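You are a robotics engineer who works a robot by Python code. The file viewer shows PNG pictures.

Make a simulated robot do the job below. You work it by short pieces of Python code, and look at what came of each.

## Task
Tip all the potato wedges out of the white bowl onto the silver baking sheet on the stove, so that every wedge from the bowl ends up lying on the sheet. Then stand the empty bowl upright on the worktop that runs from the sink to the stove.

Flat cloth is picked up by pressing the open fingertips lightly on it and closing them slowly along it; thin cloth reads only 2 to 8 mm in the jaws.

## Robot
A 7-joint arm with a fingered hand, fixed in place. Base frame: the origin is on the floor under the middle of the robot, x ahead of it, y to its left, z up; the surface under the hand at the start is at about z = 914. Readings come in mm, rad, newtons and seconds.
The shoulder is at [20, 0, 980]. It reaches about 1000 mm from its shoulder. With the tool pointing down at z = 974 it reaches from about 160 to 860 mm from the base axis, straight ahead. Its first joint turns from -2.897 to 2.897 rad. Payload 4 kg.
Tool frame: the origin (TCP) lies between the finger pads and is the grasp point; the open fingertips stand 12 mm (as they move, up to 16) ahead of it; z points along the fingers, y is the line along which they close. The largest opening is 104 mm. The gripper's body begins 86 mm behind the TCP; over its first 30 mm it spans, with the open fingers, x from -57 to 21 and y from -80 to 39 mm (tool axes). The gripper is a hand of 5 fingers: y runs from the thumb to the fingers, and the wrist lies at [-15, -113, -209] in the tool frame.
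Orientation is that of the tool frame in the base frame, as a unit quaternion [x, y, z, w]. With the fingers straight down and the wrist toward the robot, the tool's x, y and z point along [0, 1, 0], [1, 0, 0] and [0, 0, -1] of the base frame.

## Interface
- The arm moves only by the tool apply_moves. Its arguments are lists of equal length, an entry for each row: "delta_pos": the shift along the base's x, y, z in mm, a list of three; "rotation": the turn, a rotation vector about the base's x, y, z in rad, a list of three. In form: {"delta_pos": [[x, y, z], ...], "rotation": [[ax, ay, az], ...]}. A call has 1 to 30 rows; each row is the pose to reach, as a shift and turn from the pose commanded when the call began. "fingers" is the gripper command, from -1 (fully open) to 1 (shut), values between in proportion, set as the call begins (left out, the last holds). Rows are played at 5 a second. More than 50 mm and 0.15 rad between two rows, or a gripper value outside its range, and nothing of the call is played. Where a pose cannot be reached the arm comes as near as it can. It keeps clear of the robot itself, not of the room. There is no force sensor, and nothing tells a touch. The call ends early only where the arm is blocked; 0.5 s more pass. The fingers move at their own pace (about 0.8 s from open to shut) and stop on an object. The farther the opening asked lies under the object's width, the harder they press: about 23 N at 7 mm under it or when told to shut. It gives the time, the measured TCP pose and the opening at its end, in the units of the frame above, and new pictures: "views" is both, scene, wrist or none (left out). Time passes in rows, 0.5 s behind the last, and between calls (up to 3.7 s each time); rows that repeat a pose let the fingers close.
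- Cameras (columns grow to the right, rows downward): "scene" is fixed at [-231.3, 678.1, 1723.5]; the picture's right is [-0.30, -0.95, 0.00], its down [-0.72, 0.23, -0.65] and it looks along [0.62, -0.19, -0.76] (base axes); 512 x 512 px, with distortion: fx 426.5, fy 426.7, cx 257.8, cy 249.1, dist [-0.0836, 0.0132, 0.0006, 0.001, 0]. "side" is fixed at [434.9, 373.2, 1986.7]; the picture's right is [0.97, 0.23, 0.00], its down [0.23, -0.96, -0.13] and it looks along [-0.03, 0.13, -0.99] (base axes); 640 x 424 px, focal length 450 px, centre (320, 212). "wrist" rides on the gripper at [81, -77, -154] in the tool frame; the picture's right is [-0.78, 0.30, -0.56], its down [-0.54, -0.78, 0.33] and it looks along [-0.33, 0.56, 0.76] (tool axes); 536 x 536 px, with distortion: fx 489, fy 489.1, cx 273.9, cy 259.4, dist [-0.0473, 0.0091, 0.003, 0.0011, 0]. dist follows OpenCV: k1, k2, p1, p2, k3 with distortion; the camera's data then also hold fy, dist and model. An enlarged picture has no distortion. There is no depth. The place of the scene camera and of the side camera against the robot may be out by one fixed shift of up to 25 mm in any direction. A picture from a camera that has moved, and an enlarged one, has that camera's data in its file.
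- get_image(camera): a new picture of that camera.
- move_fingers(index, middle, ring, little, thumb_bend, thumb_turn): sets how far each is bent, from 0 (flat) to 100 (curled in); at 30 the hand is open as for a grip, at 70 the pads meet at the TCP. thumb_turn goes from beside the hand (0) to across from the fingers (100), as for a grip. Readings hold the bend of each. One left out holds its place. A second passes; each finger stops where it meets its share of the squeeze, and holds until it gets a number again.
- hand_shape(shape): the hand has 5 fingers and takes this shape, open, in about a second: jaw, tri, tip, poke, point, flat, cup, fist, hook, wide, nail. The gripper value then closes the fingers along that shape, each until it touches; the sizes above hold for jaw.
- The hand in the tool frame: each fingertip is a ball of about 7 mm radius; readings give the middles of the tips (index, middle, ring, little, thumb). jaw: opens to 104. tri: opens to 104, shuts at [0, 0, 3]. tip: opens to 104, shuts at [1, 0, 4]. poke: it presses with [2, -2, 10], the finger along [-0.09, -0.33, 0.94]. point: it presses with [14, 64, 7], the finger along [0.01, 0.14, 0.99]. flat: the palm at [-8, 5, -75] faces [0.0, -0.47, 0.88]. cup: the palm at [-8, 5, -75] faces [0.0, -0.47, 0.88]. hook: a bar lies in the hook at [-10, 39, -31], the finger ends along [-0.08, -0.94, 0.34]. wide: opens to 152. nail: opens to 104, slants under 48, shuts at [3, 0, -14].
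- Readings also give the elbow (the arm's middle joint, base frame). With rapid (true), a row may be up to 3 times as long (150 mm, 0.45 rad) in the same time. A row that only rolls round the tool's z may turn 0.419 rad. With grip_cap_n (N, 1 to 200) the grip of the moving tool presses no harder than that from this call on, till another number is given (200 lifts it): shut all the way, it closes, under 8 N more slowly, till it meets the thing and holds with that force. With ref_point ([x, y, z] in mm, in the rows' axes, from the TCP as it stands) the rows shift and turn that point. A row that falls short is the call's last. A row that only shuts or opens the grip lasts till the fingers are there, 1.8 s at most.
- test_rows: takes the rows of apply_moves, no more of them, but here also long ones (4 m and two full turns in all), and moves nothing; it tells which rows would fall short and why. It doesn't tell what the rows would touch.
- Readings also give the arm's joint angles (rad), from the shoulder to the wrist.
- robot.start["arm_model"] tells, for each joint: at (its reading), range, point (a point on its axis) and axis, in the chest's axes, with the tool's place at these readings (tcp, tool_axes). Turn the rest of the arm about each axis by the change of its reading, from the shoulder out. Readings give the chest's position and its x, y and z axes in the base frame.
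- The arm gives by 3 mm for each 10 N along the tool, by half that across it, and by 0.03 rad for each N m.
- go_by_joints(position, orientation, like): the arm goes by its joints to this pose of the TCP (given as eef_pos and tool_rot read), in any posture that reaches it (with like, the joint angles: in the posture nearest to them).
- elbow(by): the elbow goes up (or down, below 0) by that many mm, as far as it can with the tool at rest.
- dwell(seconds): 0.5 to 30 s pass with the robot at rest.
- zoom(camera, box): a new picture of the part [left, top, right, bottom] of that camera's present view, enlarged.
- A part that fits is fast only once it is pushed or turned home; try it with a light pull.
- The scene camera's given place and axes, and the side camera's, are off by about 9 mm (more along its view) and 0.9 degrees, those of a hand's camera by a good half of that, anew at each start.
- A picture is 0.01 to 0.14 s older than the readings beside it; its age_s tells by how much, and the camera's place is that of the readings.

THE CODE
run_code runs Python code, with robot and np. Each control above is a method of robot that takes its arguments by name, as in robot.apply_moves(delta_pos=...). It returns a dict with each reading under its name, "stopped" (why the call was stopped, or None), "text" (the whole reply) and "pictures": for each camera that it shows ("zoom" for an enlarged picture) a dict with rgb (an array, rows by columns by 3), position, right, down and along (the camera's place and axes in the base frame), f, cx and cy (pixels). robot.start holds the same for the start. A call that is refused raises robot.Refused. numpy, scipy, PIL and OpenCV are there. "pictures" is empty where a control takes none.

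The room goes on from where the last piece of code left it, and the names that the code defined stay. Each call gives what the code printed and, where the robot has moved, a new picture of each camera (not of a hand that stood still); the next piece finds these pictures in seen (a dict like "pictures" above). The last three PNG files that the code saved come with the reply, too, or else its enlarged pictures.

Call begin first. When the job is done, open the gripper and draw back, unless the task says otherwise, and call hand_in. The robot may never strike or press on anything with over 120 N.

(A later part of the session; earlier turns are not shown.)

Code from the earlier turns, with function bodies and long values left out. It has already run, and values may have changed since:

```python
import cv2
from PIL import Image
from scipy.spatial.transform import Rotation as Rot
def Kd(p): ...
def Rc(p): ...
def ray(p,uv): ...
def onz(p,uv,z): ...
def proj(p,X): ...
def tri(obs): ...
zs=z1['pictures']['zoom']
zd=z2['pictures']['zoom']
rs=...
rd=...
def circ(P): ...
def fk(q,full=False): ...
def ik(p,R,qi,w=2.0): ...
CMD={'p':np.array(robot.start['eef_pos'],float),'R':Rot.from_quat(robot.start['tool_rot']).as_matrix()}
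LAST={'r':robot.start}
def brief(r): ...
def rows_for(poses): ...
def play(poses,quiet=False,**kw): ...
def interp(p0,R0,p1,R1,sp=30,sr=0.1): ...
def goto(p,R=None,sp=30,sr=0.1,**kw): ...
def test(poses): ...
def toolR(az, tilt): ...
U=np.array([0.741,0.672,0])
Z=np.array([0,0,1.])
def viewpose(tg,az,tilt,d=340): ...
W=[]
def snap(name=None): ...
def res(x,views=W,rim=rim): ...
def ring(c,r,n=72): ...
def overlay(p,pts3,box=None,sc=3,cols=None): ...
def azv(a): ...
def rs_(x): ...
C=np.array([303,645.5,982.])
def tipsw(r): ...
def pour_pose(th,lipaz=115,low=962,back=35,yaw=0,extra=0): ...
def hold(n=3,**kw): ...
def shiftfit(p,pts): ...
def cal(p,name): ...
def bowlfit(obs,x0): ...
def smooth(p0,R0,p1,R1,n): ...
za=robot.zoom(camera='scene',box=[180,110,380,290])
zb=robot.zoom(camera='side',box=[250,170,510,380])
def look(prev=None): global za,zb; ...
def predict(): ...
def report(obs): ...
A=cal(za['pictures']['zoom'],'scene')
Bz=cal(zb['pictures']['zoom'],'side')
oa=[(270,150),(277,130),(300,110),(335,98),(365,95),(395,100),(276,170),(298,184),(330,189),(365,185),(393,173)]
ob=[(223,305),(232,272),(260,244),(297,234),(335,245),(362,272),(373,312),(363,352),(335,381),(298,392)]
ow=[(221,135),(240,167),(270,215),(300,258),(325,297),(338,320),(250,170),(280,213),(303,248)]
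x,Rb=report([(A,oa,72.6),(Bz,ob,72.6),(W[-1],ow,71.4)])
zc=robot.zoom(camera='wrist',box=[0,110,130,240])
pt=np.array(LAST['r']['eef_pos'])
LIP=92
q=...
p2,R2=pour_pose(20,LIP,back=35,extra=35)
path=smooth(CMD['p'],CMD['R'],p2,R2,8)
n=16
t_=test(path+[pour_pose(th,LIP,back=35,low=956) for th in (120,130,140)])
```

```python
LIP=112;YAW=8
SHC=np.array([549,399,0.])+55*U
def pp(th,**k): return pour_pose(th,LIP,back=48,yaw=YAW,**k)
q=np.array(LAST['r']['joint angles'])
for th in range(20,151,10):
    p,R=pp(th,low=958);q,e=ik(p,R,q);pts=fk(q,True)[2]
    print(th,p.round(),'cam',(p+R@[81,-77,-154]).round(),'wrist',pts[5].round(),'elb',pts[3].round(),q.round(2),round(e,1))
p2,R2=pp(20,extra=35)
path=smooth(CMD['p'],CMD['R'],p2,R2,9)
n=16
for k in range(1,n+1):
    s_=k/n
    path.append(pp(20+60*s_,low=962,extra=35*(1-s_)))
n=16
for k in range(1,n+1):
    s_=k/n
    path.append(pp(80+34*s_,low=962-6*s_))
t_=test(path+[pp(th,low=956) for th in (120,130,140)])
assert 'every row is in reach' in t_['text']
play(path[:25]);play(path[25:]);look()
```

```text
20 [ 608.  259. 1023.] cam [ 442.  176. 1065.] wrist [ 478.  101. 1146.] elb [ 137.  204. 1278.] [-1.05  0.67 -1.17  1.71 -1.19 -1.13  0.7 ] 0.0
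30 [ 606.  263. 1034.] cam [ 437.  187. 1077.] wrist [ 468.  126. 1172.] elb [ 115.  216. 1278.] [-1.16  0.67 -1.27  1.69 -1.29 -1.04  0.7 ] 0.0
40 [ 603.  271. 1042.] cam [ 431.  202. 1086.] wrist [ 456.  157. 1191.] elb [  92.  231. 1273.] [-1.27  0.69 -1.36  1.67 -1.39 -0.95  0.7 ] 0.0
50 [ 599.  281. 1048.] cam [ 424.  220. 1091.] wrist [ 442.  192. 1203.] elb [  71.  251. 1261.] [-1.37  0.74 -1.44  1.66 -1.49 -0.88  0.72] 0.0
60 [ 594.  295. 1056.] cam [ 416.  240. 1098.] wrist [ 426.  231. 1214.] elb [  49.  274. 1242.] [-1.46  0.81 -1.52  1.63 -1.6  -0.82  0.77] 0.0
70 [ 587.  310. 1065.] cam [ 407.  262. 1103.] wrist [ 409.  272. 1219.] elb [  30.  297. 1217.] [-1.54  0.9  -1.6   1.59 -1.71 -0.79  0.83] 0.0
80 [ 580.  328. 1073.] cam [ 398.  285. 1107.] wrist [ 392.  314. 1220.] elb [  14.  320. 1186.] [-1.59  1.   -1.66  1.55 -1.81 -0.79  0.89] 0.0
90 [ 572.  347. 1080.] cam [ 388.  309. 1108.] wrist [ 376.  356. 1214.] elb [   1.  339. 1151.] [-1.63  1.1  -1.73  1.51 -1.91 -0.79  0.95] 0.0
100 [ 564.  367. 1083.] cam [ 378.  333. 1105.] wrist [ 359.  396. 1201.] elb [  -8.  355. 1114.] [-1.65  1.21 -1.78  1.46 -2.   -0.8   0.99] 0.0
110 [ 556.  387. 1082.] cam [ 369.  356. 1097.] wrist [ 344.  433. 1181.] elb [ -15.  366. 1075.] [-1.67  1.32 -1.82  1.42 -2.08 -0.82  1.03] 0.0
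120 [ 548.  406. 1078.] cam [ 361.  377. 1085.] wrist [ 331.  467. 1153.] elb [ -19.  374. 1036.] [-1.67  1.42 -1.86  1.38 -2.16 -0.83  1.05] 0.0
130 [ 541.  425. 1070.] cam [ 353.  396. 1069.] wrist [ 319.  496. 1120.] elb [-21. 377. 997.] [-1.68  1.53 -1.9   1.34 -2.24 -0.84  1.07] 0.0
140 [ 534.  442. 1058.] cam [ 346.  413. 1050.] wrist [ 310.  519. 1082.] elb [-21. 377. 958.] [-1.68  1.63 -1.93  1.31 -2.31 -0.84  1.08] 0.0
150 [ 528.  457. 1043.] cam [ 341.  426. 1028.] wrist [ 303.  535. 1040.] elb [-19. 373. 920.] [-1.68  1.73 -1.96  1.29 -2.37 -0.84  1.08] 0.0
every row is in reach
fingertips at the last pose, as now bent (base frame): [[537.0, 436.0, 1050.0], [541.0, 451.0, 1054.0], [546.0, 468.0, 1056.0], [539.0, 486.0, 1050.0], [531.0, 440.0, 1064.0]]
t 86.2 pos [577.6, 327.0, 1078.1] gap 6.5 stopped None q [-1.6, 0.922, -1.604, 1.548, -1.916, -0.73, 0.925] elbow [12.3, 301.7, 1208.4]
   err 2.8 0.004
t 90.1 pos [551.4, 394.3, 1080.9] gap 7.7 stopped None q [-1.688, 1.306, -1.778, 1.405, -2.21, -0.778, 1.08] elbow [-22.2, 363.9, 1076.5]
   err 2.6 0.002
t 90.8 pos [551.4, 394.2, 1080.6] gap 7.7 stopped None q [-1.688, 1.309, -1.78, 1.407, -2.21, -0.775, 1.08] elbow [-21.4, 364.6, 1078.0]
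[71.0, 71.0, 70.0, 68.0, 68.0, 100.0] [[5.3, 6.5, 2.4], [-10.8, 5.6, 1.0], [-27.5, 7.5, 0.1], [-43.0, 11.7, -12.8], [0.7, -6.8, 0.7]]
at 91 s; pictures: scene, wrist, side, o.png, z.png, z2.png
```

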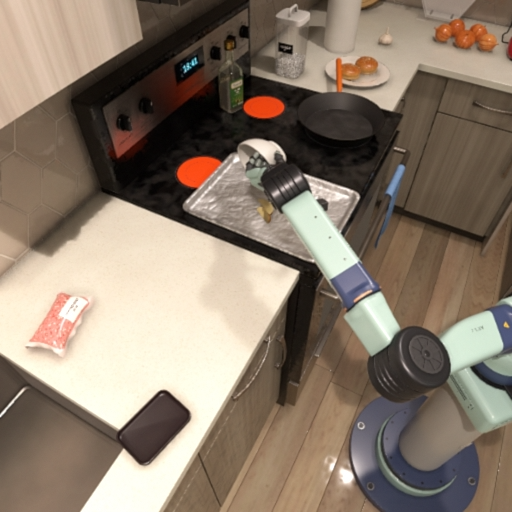

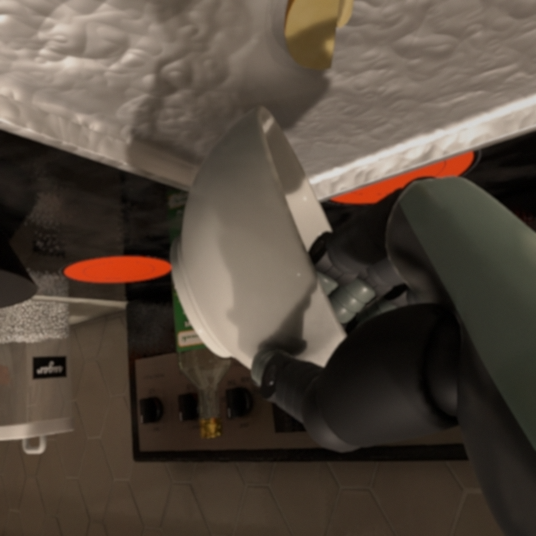

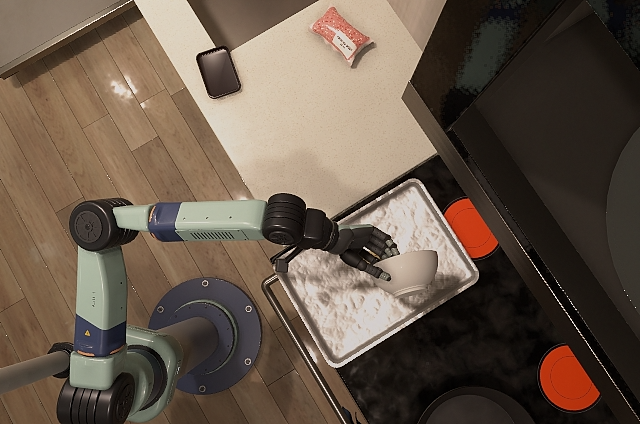

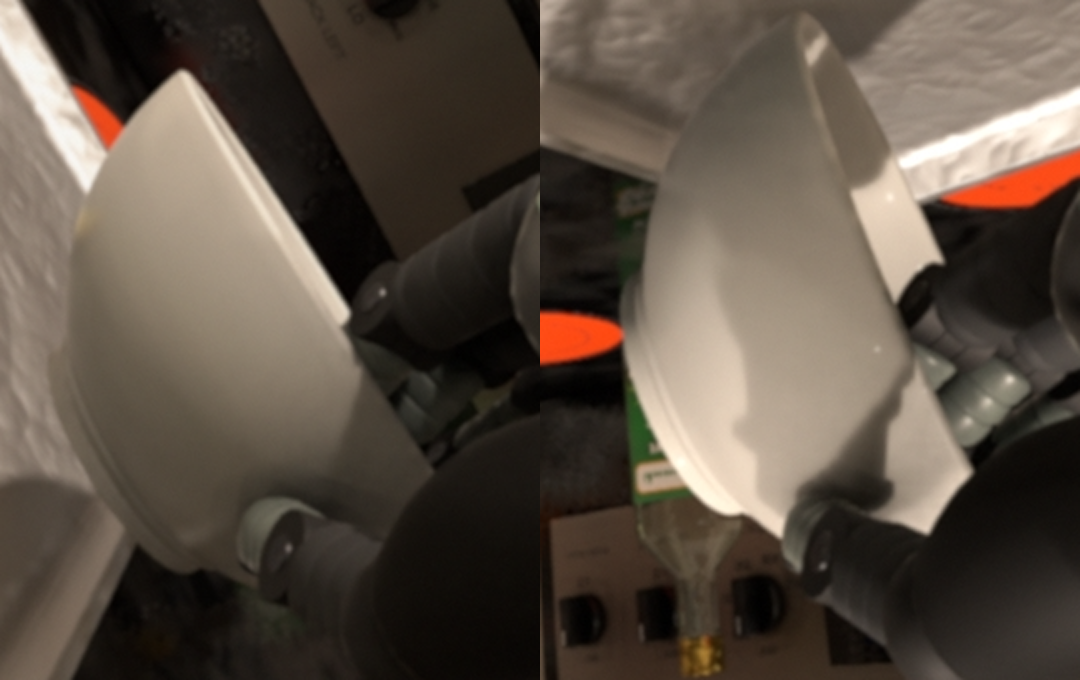

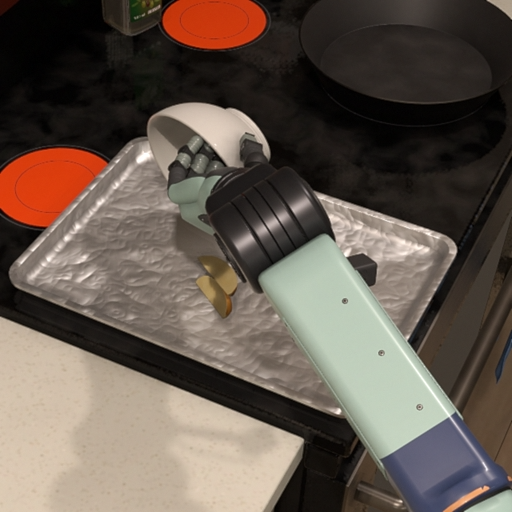

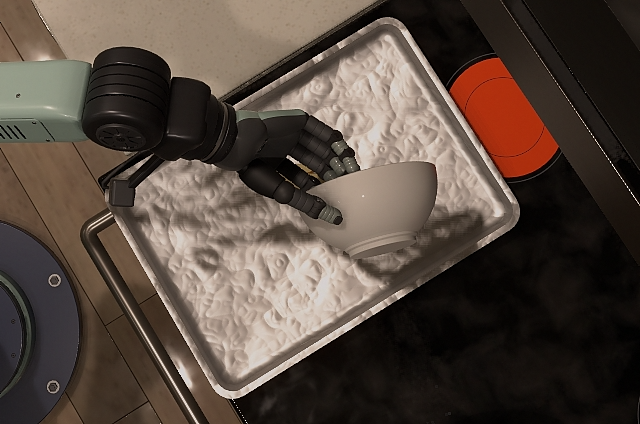

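```python
path=[pp(114+18*k/10,low=956) for k in range(1,11)]
play(path);look()
```

```text
t 93.2 pos [538.6, 428.8, 1064.8] gap 7.4 stopped None q [-1.696, 1.504, -1.845, 1.34, -2.335, -0.803, 1.114] elbow [-27.2, 377.9, 1004.1]
   err 1.3 0.003
t 93.9 pos [538.5, 428.8, 1064.8] gap 7.2 stopped None q [-1.696, 1.504, -1.845, 1.34, -2.335, -0.803, 1.114] elbow [-27.2, 377.9, 1004.1]
[71.0, 71.0, 70.0, 68.0, 68.0, 100.0] [[5.3, 6.5, 2.4], [-11.3, 6.0, 1.3], [-27.5, 7.5, 0.1], [-43.0, 11.7, -12.8], [0.7, -6.8, 0.7]]
at 94 s; pictures: scene, wrist, side, o.png, z.png, z2.png
```

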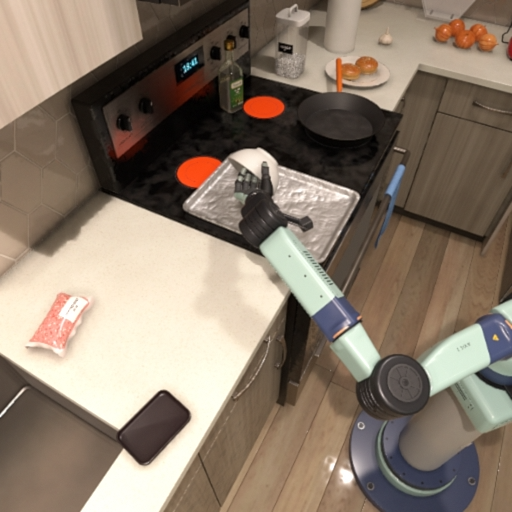

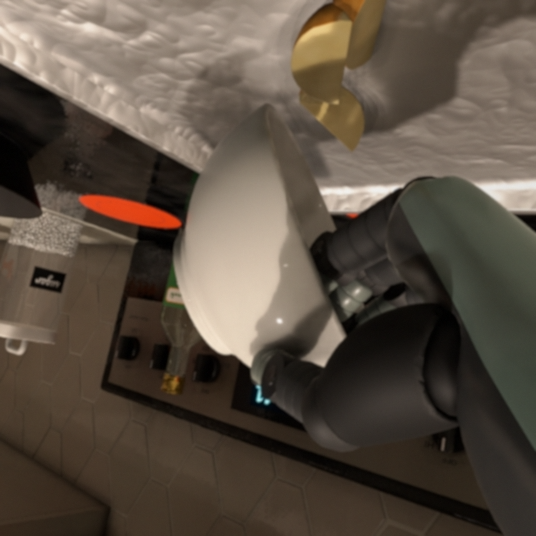

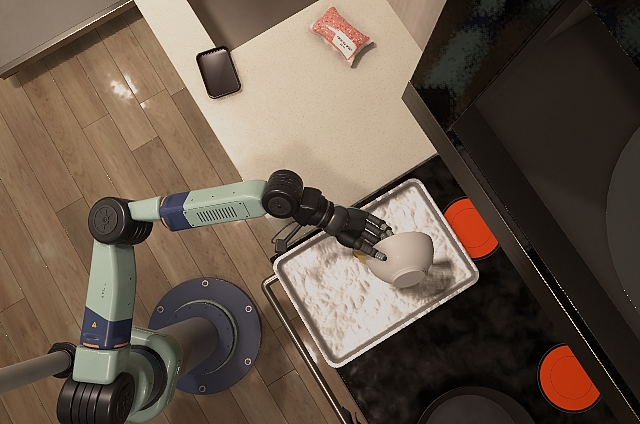

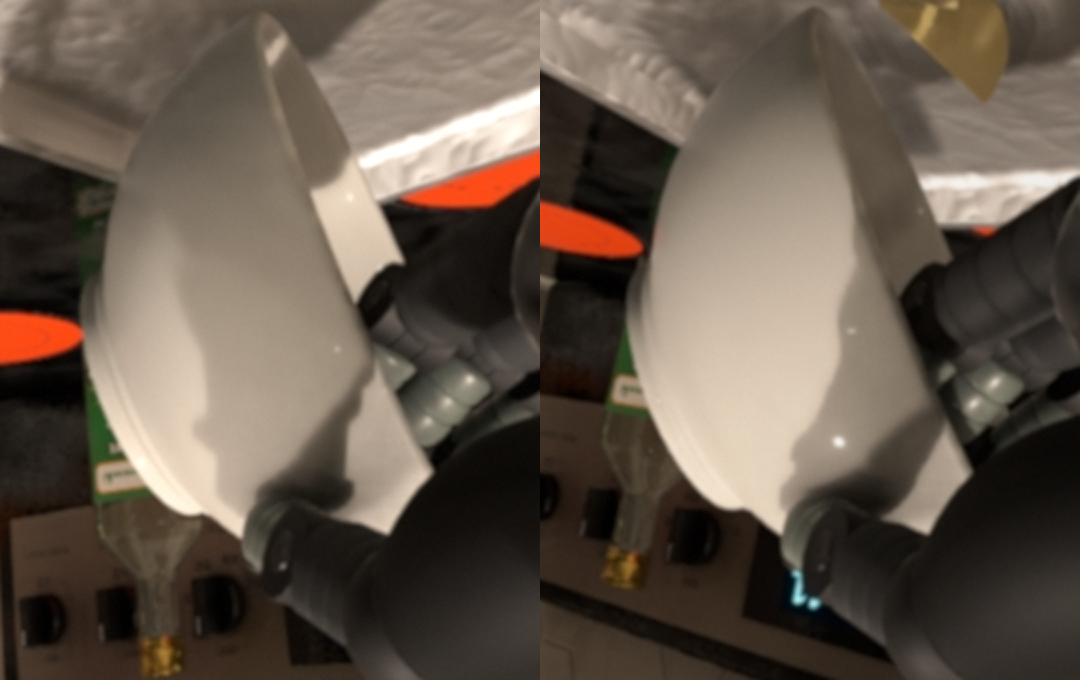

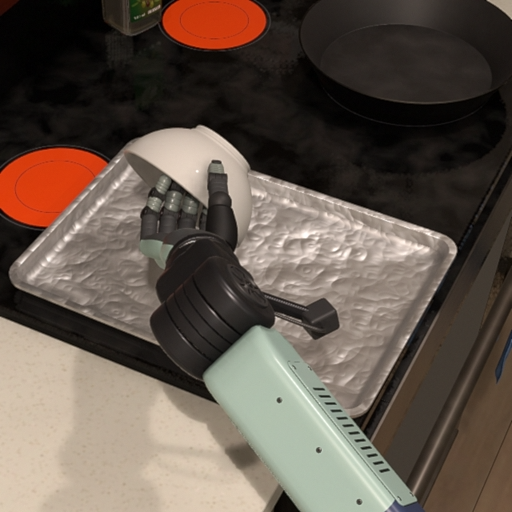

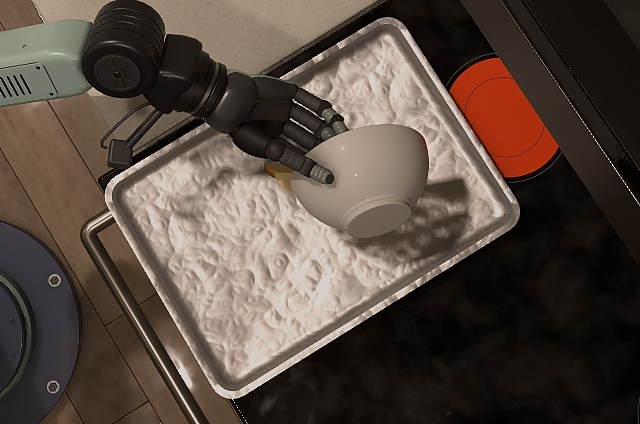

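```python
path=[]
n=30
for k in range(1,n+1):
    s_=0.5-0.5*np.cos(np.pi*k/n)
    path.append(pp(132-115*s_,low=956,extra=min(40,k*5)))
t_=test(path)
assert 'every row is in reach' in t_['text']
play(path);look()
```

```text
every row is in reach
fingertips at the last pose, as now bent (base frame): [[605.0, 267.0, 1057.0], [617.0, 261.0, 1065.0], [630.0, 257.0, 1076.0], [635.0, 252.0, 1096.0], [607.0, 252.0, 1055.0]]
t 100.1 pos [607.6, 258.1, 1058.7] gap 5.3 stopped None q [-1.028, 0.592, -1.147, 1.674, -1.258, -1.11, 0.789] elbow [128.5, 182.6, 1295.8]
   err 1.1 0.004
t 100.8 pos [607.6, 258.3, 1058.7] gap 5.3 stopped None q [-1.026, 0.592, -1.147, 1.674, -1.257, -1.11, 0.789] elbow [128.2, 181.0, 1297.4]
[71.0, 71.0, 69.0, 68.0, 69.0, 100.0] [[6.5, 6.7, 2.1], [-11.0, 6.3, 1.8], [-27.5, 9.5, 0.8], [-43.0, 11.7, -12.8], [0.6, -6.7, 1.9]]
at 101 s; pictures: scene, wrist, side, o.png, z.png, z2.png
```

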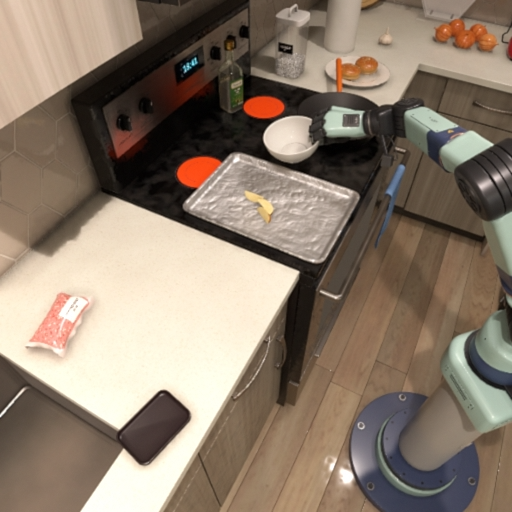

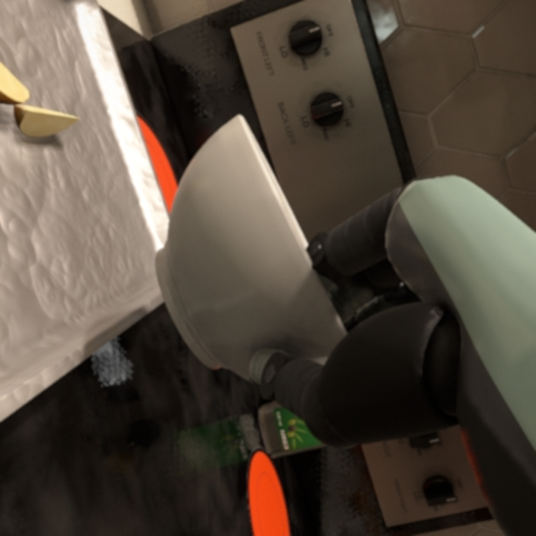

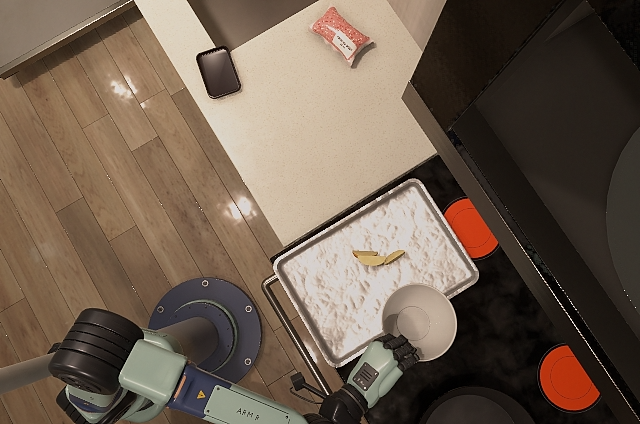

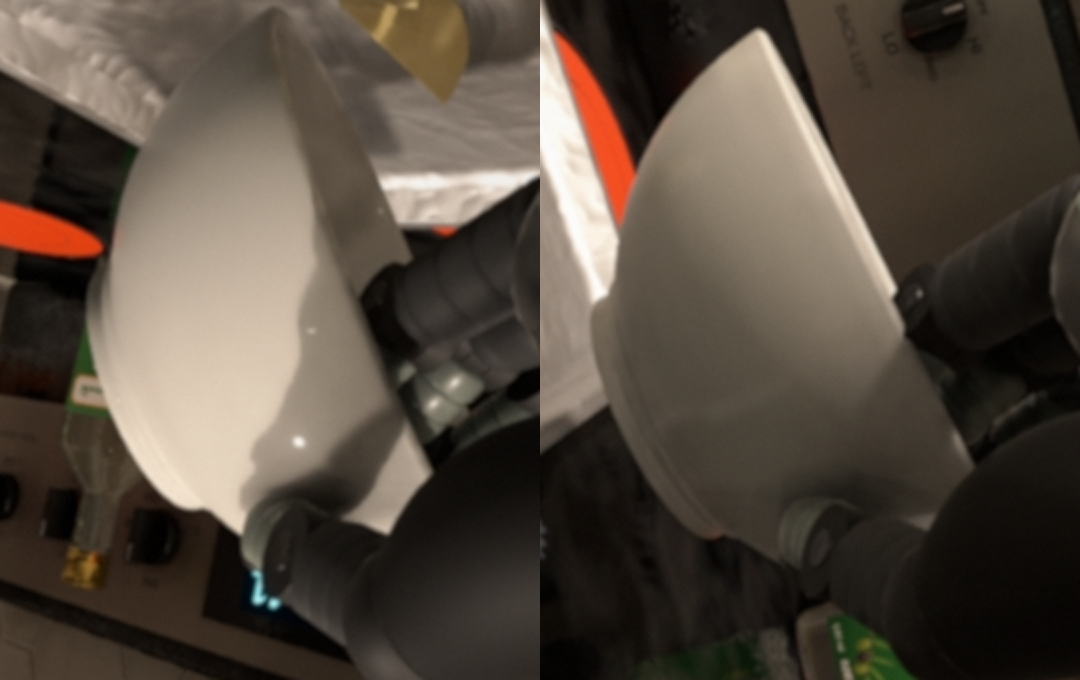

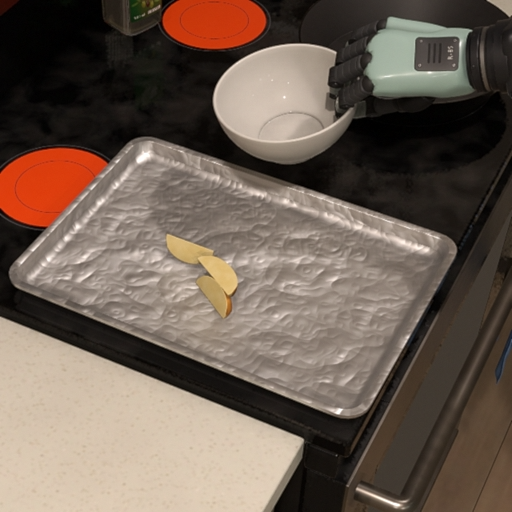

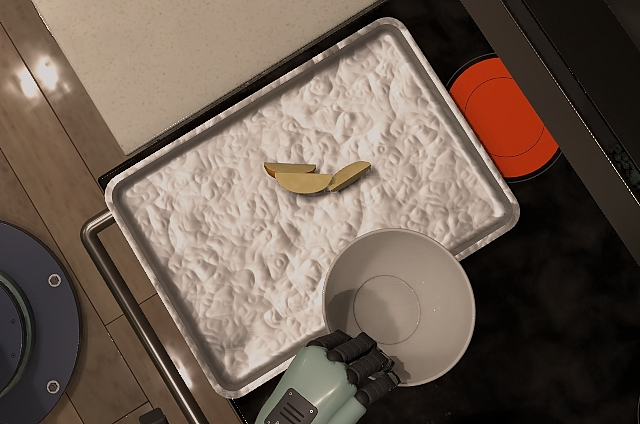

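```python
A=cal(za['pictures']['zoom'],'scene');Bz=cal(zb['pictures']['zoom'],'side')
oa=[(213,98),(221,75),(245,55),(280,44),(310,44),(335,52),(219,120),(240,135),(275,142),(310,136),(333,123)]
ob=[(322,298),(330,267),(355,240),(394,229),(435,240),(464,268),(476,310),(465,350),(440,376),(408,386)]
ow=[(240,114),(257,143),(280,190),(305,243),(325,288),(345,330),(262,148),(285,195),(307,240)]
x,Rb=report([(A,oa,72.6),(Bz,ob,72.6),(W[-1],ow,71.4)])
pt=np.array(LAST['r']['eef_pos'])
HOLD={'R':Rb.T@CMD['R'],'d':Rb.T@(pt-x[:3])}
def stand(c,yaw=0):
    Ry=Rot.from_rotvec(Z*np.radians(yaw)).as_matrix()
    return np.array(c)+Ry@HOLD['d'],Ry@HOLD['R']
p2,R2=stand(C+[0,0,50],-8);print(p2,R2,'wrist',p2+R2@[-15,-113,-209],'cam',p2+R2@[81,-77,-154])
print(ik(p2,R2,np.array(LAST['r']['joint angles'])))
pm=p2+[0,0,40]
path=smooth(CMD['p'],CMD['R'],pm,R2,26)+smooth(pm,R2,p2,R2,5)
t_=test(path+[stand(C,-8)])
assert 'every row is in reach' in t_['text']
play(path[:26]);play(path[26:])
def look2():
    w=snap();r=LAST['r'];print(r['bend'],r['fingertips'])
    Image.fromarray(np.hstack([overlay(a,[],[130,100,400,440],2) for a in (W[-2],w)])).save('o.png')
    global za,zb
    za=robot.zoom(camera='scene',box=[140,220,280,350]);Image.fromarray(za['pictures']['zoom']['rgb']).save('z.png')
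    zb=robot.zoom(camera='side',box=[230,90,360,190]);Image.fromarray(zb['pictures']['zoom']['rgb']).save('z2.png')
look2()
```

```text
pred [ 633.389  327.099 1071.467   -0.274   -0.109] 
fit  [ 628.988  326.991 1075.005   -0.178   -0.043] 0.6639735603405019
tilt 10.485593406308944 toward az 103.53774885842147 lowest [ 625.731  350.006 1002.585] lip [ 610.634  395.369 1061.906]
centre in tool [-2.629 71.175 19.208] normal in tool [-0.422  0.56  -0.713]
tips r,z [[61.3, -27.8], [64.5, -20.4], [68.1, -10.9], [78.4, 6.5], [72.9, -32.6]]
[ 271.874  584.434 1004.724] [[-0.742  0.236  0.627]
 [ 0.519  0.795  0.315]
 [-0.424  0.559 -0.712]] wrist [ 125.24   421.009 1096.733] cam [  96.985  516.771 1036.997]
(array([-2.31 ,  1.008, -1.49 ,  1.878, -0.582, -0.323,  1.1  ]), np.float64(0.041002992947399286))
every row is in reach
fingertips at the last pose, as now bent (base frame): [[269.0, 593.0, 954.0], [282.0, 584.0, 962.0], [294.0, 578.0, 971.0], [298.0, 567.0, 990.0], [270.0, 580.0, 950.0]]
t 106.3 pos [271.4, 583.1, 1044.7] gap 4.8 stopped None q [-2.311, 0.747, -1.382, 1.841, -0.316, -0.176, 0.6] elbow [-154.5, 193.3, 1260.4]
   err 1.4 0.006
t 107.7 pos [271.7, 582.3, 1003.5] gap 4.8 stopped None q [-2.29, 0.867, -1.375, 1.881, -0.278, -0.264, 0.672] elbow [-170.4, 215.8, 1223.9]
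   err 2.5 0.005
t 108.4 pos [271.6, 582.4, 1003.4] gap 4.8 stopped None q [-2.29, 0.867, -1.375, 1.881, -0.278, -0.264, 0.672] elbow [-170.4, 215.8, 1223.9]
[71.0, 71.0, 70.0, 70.0, 69.0, 100.0] [[4.1, 5.6, 1.9], [-10.6, 4.8, 2.0], [-28.2, 7.4, -0.7], [-43.3, 9.7, -13.5], [0.6, -6.7, 1.9]]
at 108 s; pictures: scene, wrist, side, o.png, z.png, z2.png
```

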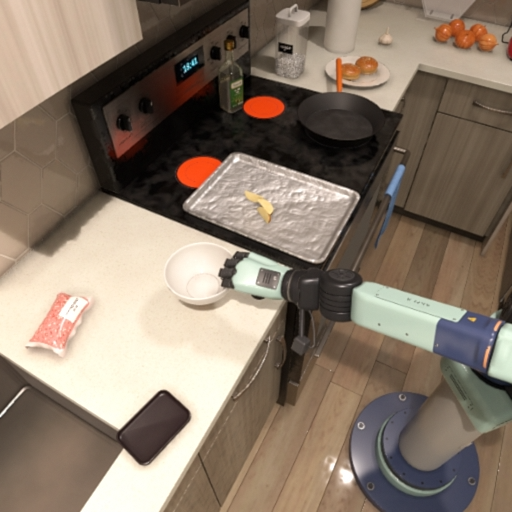

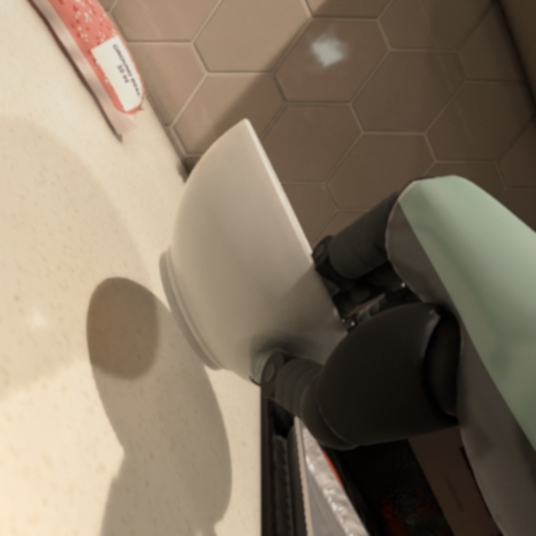

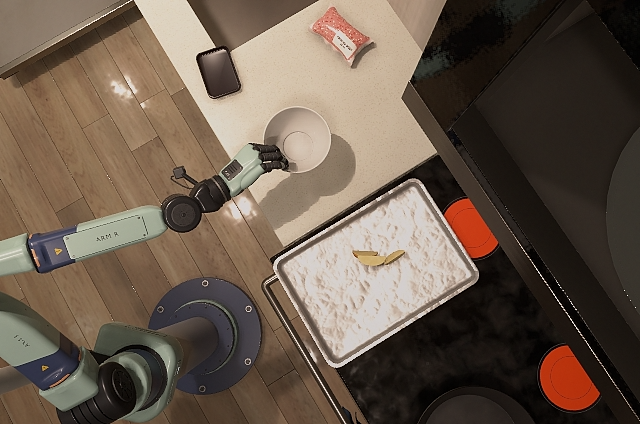

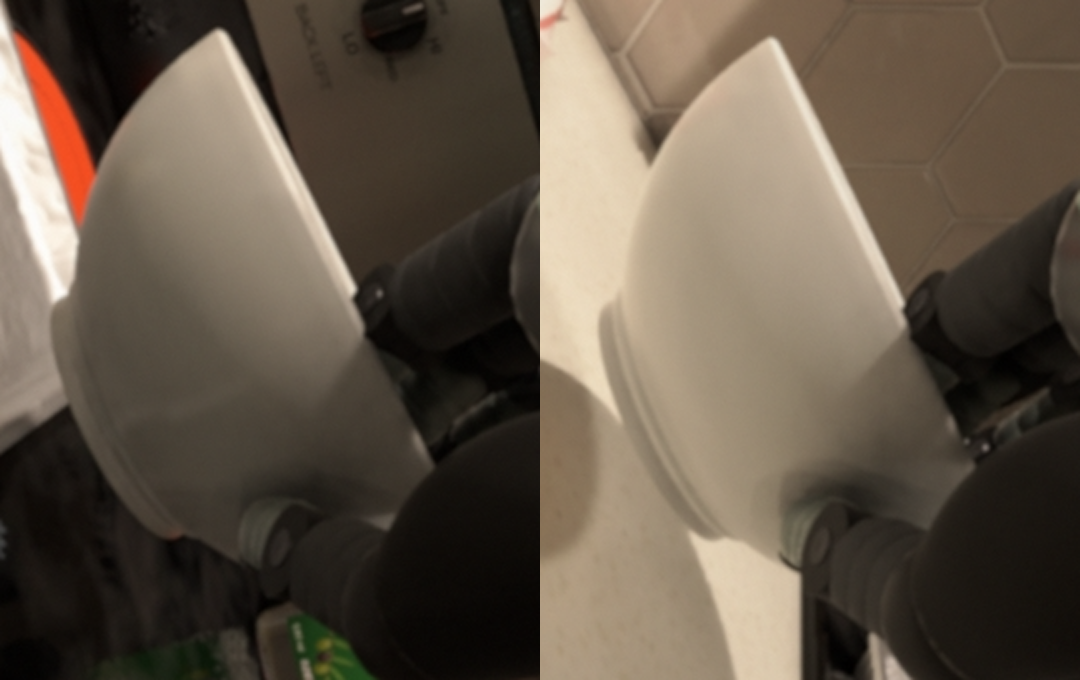

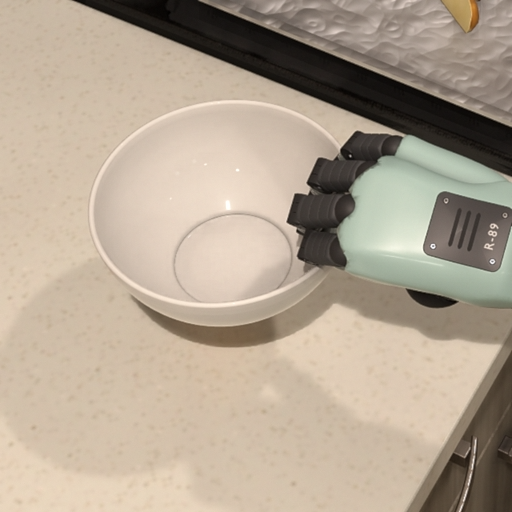

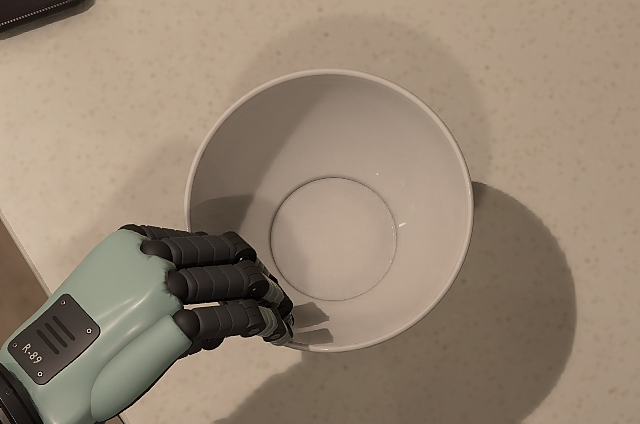

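```python
def predict():
    Rt=Rot.from_quat(LAST['r']['tool_rot']).as_matrix();pt=np.array(LAST['r']['eef_pos'])
    Rb=Rt@HOLD['R'].T;c=pt-Rb@HOLD['d'];n=Rb@Z
    ax=np.cross(Z,n);ax=ax/max(1e-9,np.linalg.norm(ax))*np.arccos(min(1,n[2]))
    return np.r_[c,ax[:2]+1e-3]
A=cal(za['pictures']['zoom'],'scene');Bz=cal(zb['pictures']['zoom'],'side')
oa=[(89,212),(98,175),(130,135),(175,109),(230,100),(285,108),(325,131),(100,252),(135,287),(180,304),(225,306),(270,295),(305,275)]
ob=[(184,208),(195,160),(230,110),(280,77),(330,69),(385,79),(435,112),(466,160),(474,210),(460,272),(420,323),(370,347),(325,352)]
ow=[(246,120),(262,153),(283,196),(310,252),(328,291),(345,328)]
x,Rb=report([(A,oa,72.6),(Bz,ob,72.6),(W[-1],ow,71.4)])
x2,_=report([(A,oa,72.6),(Bz,ob,72.6)])
# foot against the worktop: the same fit on the first pictures gave the standing rim height
print(bowlfit([(cal(zs,'scene'),rs,72.6),(cal(zd,'side'),rd,72.6)],np.r_[C,0.01,0.01]))
```

```text
pred [ 302.812  643.604 1030.263   -0.004    0.005] 
fit  [ 310.322  634.499 1031.009    0.014    0.021] 0.5749061103634587
tilt 1.4459466675941983 toward az -34.040689052495864 lowest [340.089 617.452 963.124] lip [ 369.282  593.215 1029.192]
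centre in tool [-13.579  66.07   20.649] normal in tool [-0.446  0.548 -0.707]
tips r,z [[59.6, -27.8], [60.3, -21.7], [63.2, -10.5], [72.0, 6.5], [69.0, -33.0]]
pred [ 302.812  643.604 1030.263   -0.004    0.005] 
fit  [ 310.59   634.548 1030.488    0.008    0.022] 0.47436660739646125
tilt 1.3616478044592668 toward az -19.882455919717373 lowest [342.913 622.78  962.651] lip [ 378.229  609.929 1028.777]
centre in tool [-13.533  65.883  21.204] normal in tool [-0.444  0.553 -0.705]
tips r,z [[59.6, -27.6], [60.4, -21.6], [63.3, -10.4], [72.1, 6.6], [69.0, -32.8]]
(array([302.999, 645.374, 981.962,   0.015,  -0.003]), np.float64(0.4579868838982739))
at 108 s; pictures: o.png
```

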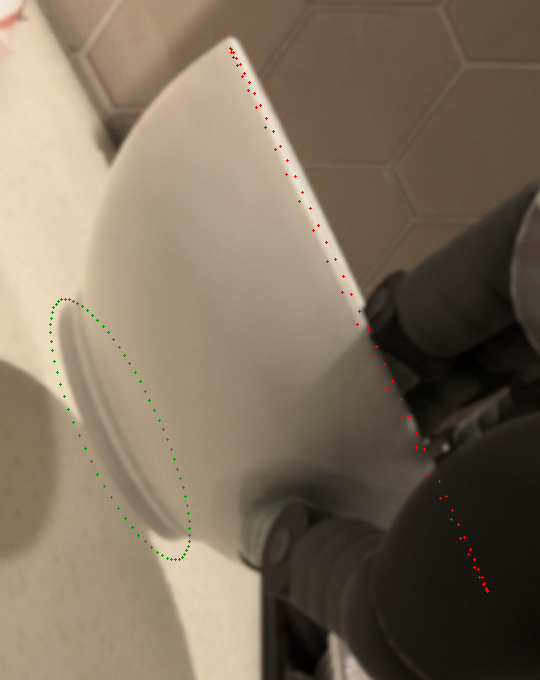

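```python
Pst=CMD['p'].copy()+[-4,6,0];Rst=CMD['R'].copy()
play(smooth(CMD['p'],Rst,Pst-[0,0,40],Rst,9))
ims=[]
def tip_px(w):
    g=cv2.cvtColor(w['rgb'],cv2.COLOR_RGB2GRAY).astype(np.float32)
    return g[105:260,200:320]
w=snap();ref=w;ims.append(overlay(w,[],[120,100,330,420],2))
for dz in (44,47,50):
    goto(Pst-[0,0,dz],Rst,sp=1.6,quiet=True);w=snap();ims.append(overlay(w,[],[120,100,330,420],2))
    g0=cv2.cvtColor(ref['rgb'],cv2.COLOR_RGB2GRAY).astype(np.float32);g1=cv2.cvtColor(w['rgb'],cv2.COLOR_RGB2GRAY).astype(np.float32)
    m=cv2.matchTemplate(g1[100:160,220:285],g0[112:145,235:268],cv2.TM_CCOEFF_NORMED);print(dz,np.unravel_index(m.argmax(),m.shape),m.max())
Image.fromarray(np.hstack(ims)).save('o.png')
za=robot.zoom(camera='scene',box=[140,220,280,350]);Image.fromarray(za['pictures']['zoom']['rgb']).save('z.png')
zb=robot.zoom(camera='side',box=[230,90,360,190]);Image.fromarray(zb['pictures']['zoom']['rgb']).save('z2.png')
```

```text
t 110.7 pos [267.7, 587.1, 966.2] gap 4.4 stopped None q [-2.272, 0.981, -1.349, 1.894, -0.188, -0.316, 0.693] elbow [-183.9, 240.1, 1193.0]
   err 3.7 0.005
t 111.4 pos [267.8, 587.1, 966.1] gap 5.1 stopped None q [-2.272, 0.981, -1.349, 1.894, -0.188, -0.316, 0.693] elbow [-183.9, 240.1, 1193.0]
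t 113.0 pos [268.0, 590.3, 960.9] gap 5.1 stopped None q [-2.269, 0.993, -1.344, 1.892, -0.18, -0.319, 0.695] elbow [-187.0, 241.8, 1188.7]
44 (np.int64(12), np.int64(15)) 0.9986909
t 114.5 pos [267.4, 591.5, 956.9] gap 5.1 stopped None q [-2.267, 1.002, -1.342, 1.892, -0.173, -0.325, 0.696] elbow [-183.9, 245.0, 1184.6]
47 (np.int64(12), np.int64(15)) 0.9971761
t 116.0 pos [267.4, 591.4, 954.4] gap 5.1 stopped None q [-2.265, 1.012, -1.34, 1.894, -0.164, -0.33, 0.698] elbow [-184.7, 247.7, 1180.4]
50 (np.int64(11), np.int64(18)) 0.99202615
at 116 s; pictures: scene, wrist, side, o.png, z.png, z2.png
```

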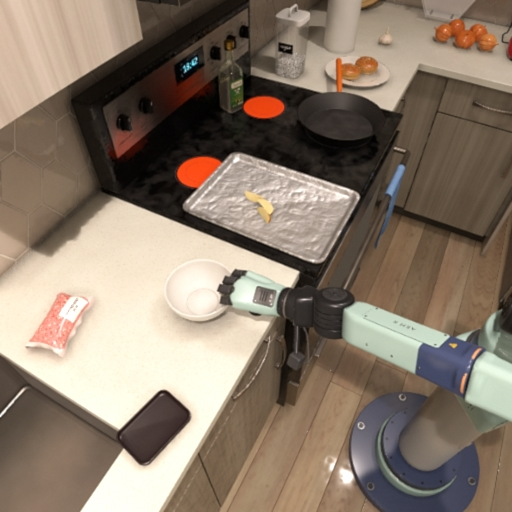

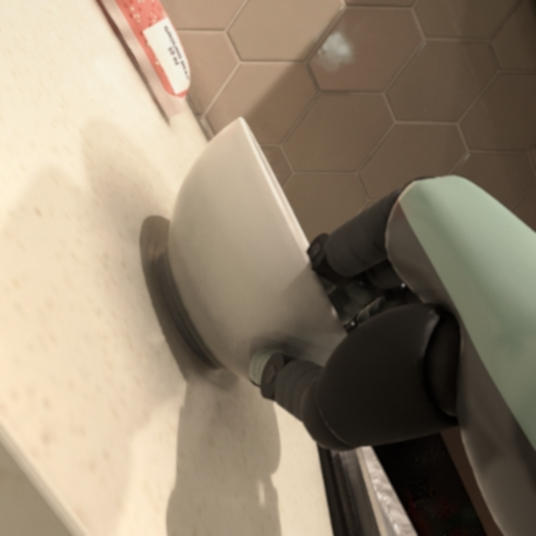

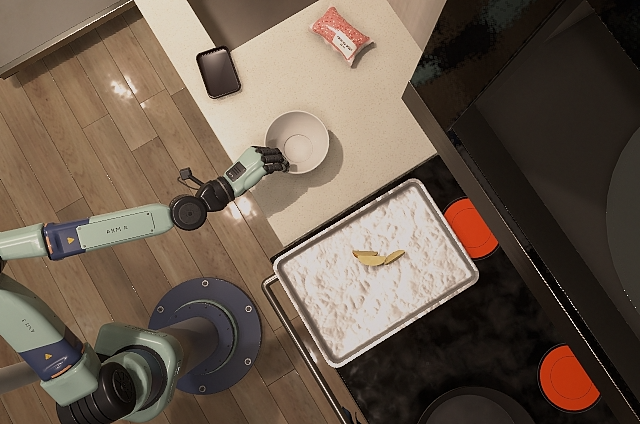

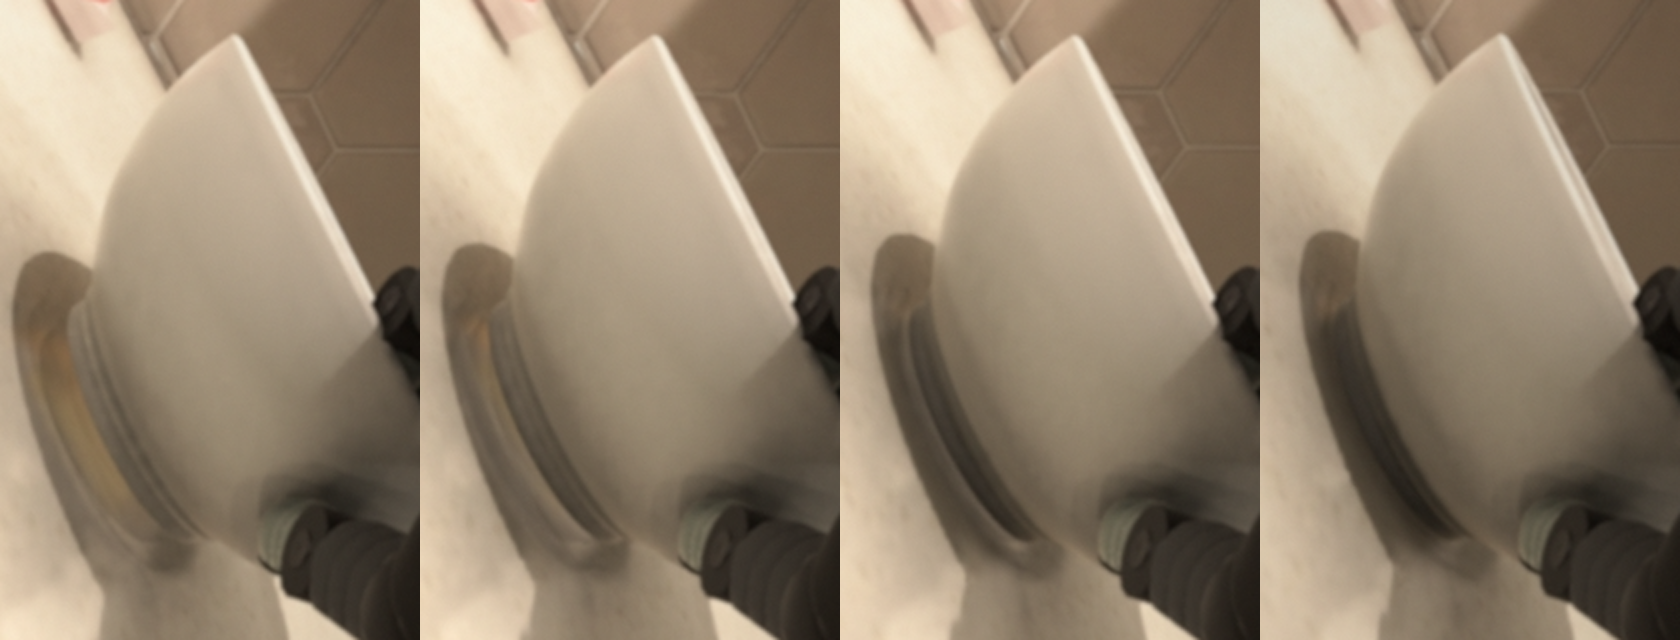

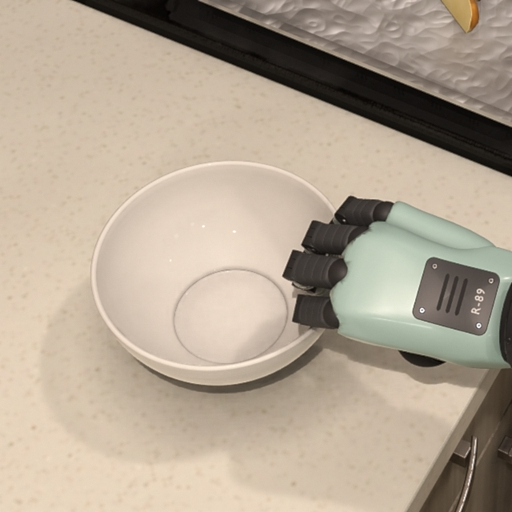

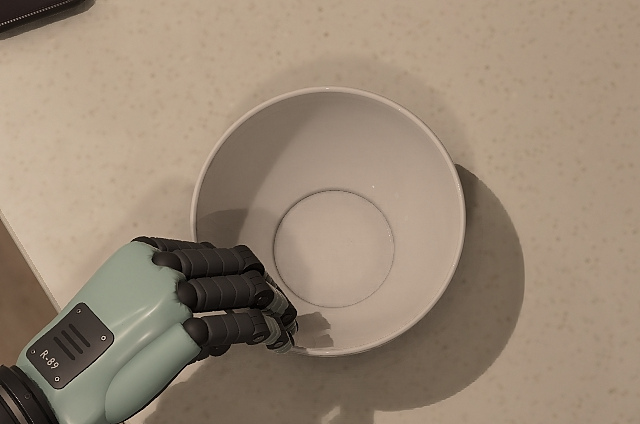

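```python
r=hold(3,fingers=0.8);print(r['bend'])
r=hold(2,fingers=0.55);print(r['bend'])
r=hold(3,fingers=0.2);print(r['bend'])
look2();print(tipsw(LAST['r']))
```

```text
t 117.4 pos [267.7, 592.5, 955.7] gap 11.4 stopped None q [-2.265, 1.018, -1.342, 1.892, -0.159, -0.332, 0.698] elbow [-187.1, 250.9, 1179.0]
   err 2.3 0.002
[70.0, 70.0, 67.0, 69.0, 65.0, 100.0]
t 118.1 pos [267.8, 592.5, 955.6] gap 23.9 stopped None q [-2.265, 1.019, -1.342, 1.892, -0.157, -0.333, 0.698] elbow [-189.3, 248.1, 1182.5]
   err 2.2 0.002
[61.0, 62.0, 61.0, 61.0, 61.0, 100.0]
t 119.3 pos [267.8, 592.5, 955.6] gap 41.5 stopped None q [-2.265, 1.018, -1.342, 1.892, -0.157, -0.333, 0.698] elbow [-189.3, 248.1, 1182.5]
   err 2.2 0.002
[54.0, 54.0, 54.0, 54.0, 55.0, 100.0]
t 120.0 pos [267.8, 592.5, 955.6] gap 41.5 stopped None q [-2.265, 1.018, -1.342, 1.892, -0.157, -0.333, 0.698] elbow [-189.3, 248.1, 1182.5]
[54.0, 54.0, 54.0, 54.0, 55.0, 100.0] [[6.4, 28.0, 3.9], [-11.3, 28.0, 2.3], [-27.2, 28.3, 0.9], [-42.9, 29.8, -12.5], [0.9, -28.3, 3.1]]
[[272.078 619.295 965.793]
 [284.228 609.612 974.422]
 [295.237 601.164 982.315]
 [298.861 589.975 999.344]
 [262.412 571.467 937.164]]
at 120 s; pictures: scene, wrist, side, o.png, z.png, z2.png
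```

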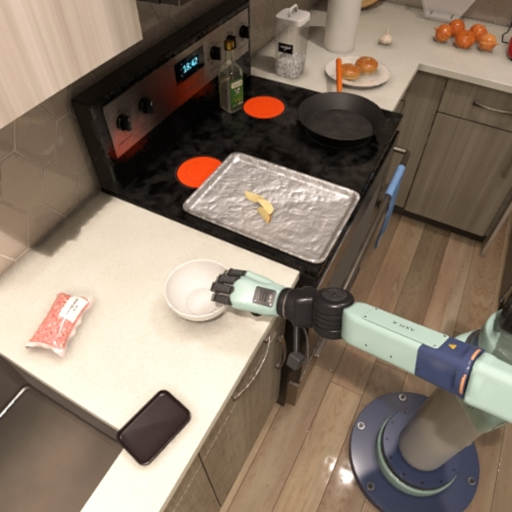

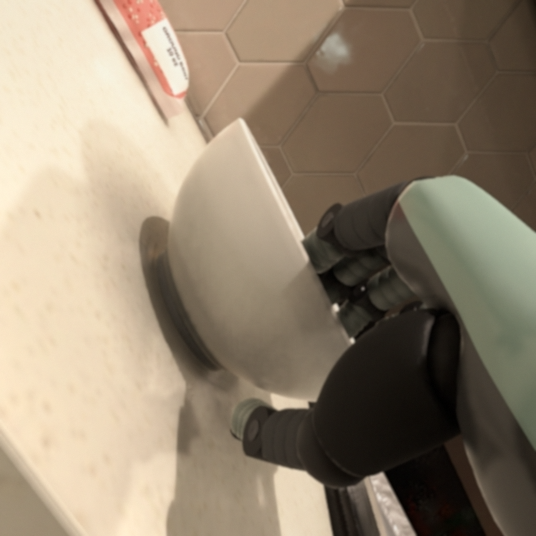

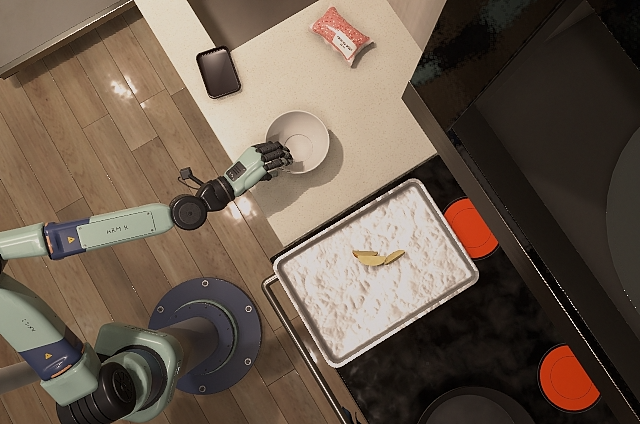

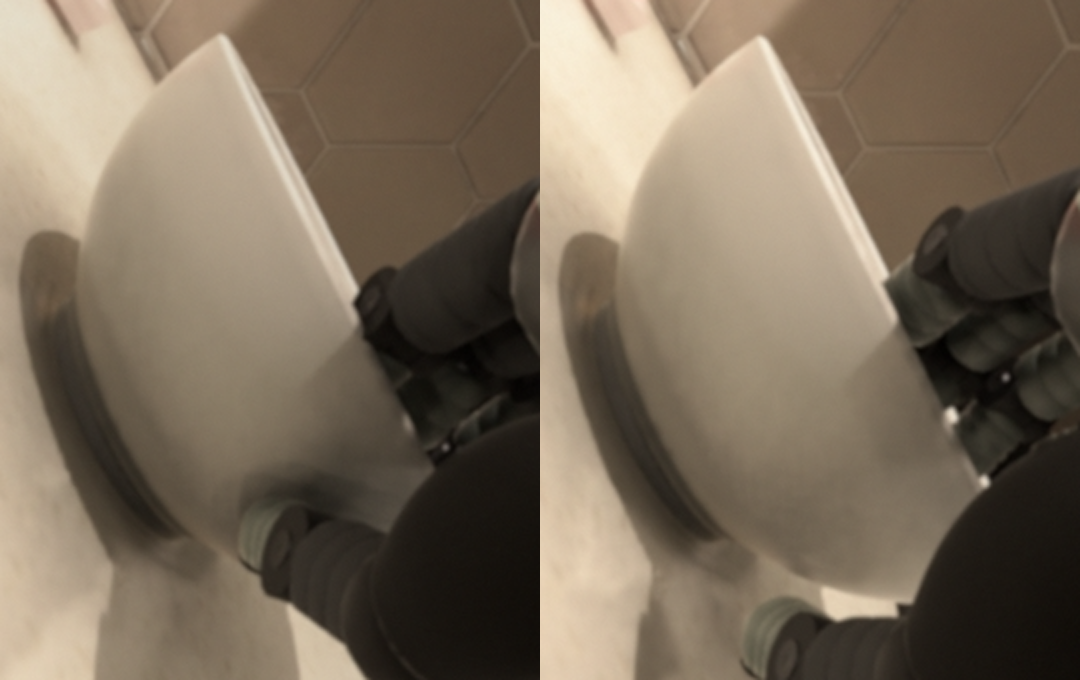

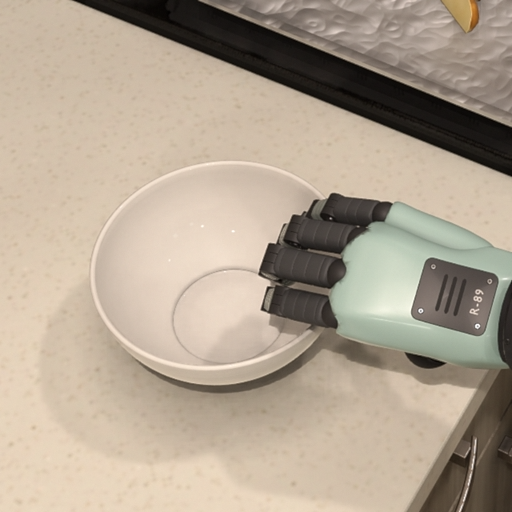

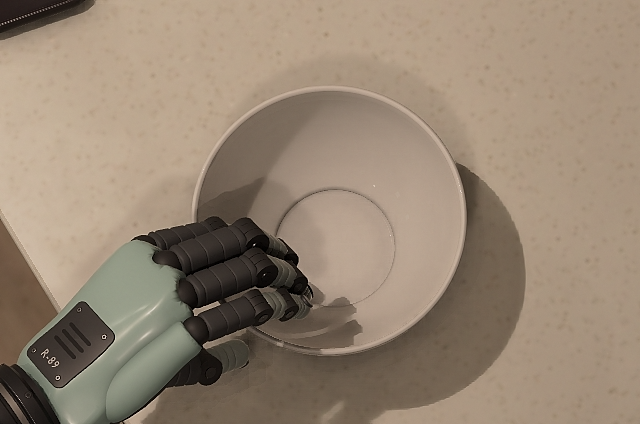

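```python
out=np.cos(np.radians(16))*Z-np.sin(np.radians(16))*azv(57)
goto(CMD['p']+90*out,sp=10)
goto(CMD['p']+[0,-30,70],sp=25,fingers=-1,quiet=True)
p,R=viewpose(np.array([545,432,935.]),25,25,420);print(p)
path=interp(CMD['p'],CMD['R'],p+[0,0,20],R,25,0.08);t_=test(path)
assert 'every row is in reach' in t_['text']
play(path);w=snap()
uv=proj(w,[[545,432,935]])[0].astype(int);print(uv)
zc=robot.zoom(camera='wrist',box=[int(max(0,uv[0]-100)),int(uv[1]-100),int(uv[0]+100),int(uv[1]+100)]);Image.fromarray(zc['pictures']['zoom']['rgb']).save('z.png')
za=robot.zoom(camera='scene',box=[150,240,250,340]);Image.fromarray(za['pictures']['zoom']['rgb']).save('z2.png')
```

```text
t 122.6 pos [253.3, 569.3, 1042.2] gap 41.5 stopped None q [-2.4, 0.764, -1.447, 1.904, -0.291, -0.187, 0.604] elbow [-174.2, 176.0, 1254.6]
   err 1.5 0.002
[ 379.703  319.235 1080.132]
every row is in reach
fingertips at the last pose, as now bent (base frame): [[426.0, 348.0, 1123.0], [434.0, 332.0, 1122.0], [441.0, 317.0, 1125.0], [437.0, 299.0, 1142.0], [331.0, 297.0, 1074.0]]
t 129.2 pos [379.1, 320.1, 1100.1] gap 98.2 stopped None q [-2.22, -0.468, -1.026, 2.047, 1.637, -0.881, -1.716] elbow [123.7, -135.5, 1317.2]
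   err 1.1 0.002
t 129.9 pos [379.4, 319.7, 1099.8] gap 98.2 stopped None q [-2.218, -0.468, -1.028, 2.047, 1.637, -0.88, -1.716] elbow [123.7, -135.5, 1317.2]
[130 271]
at 130 s; pictures: scene, wrist, side, z.png, z2.png
```

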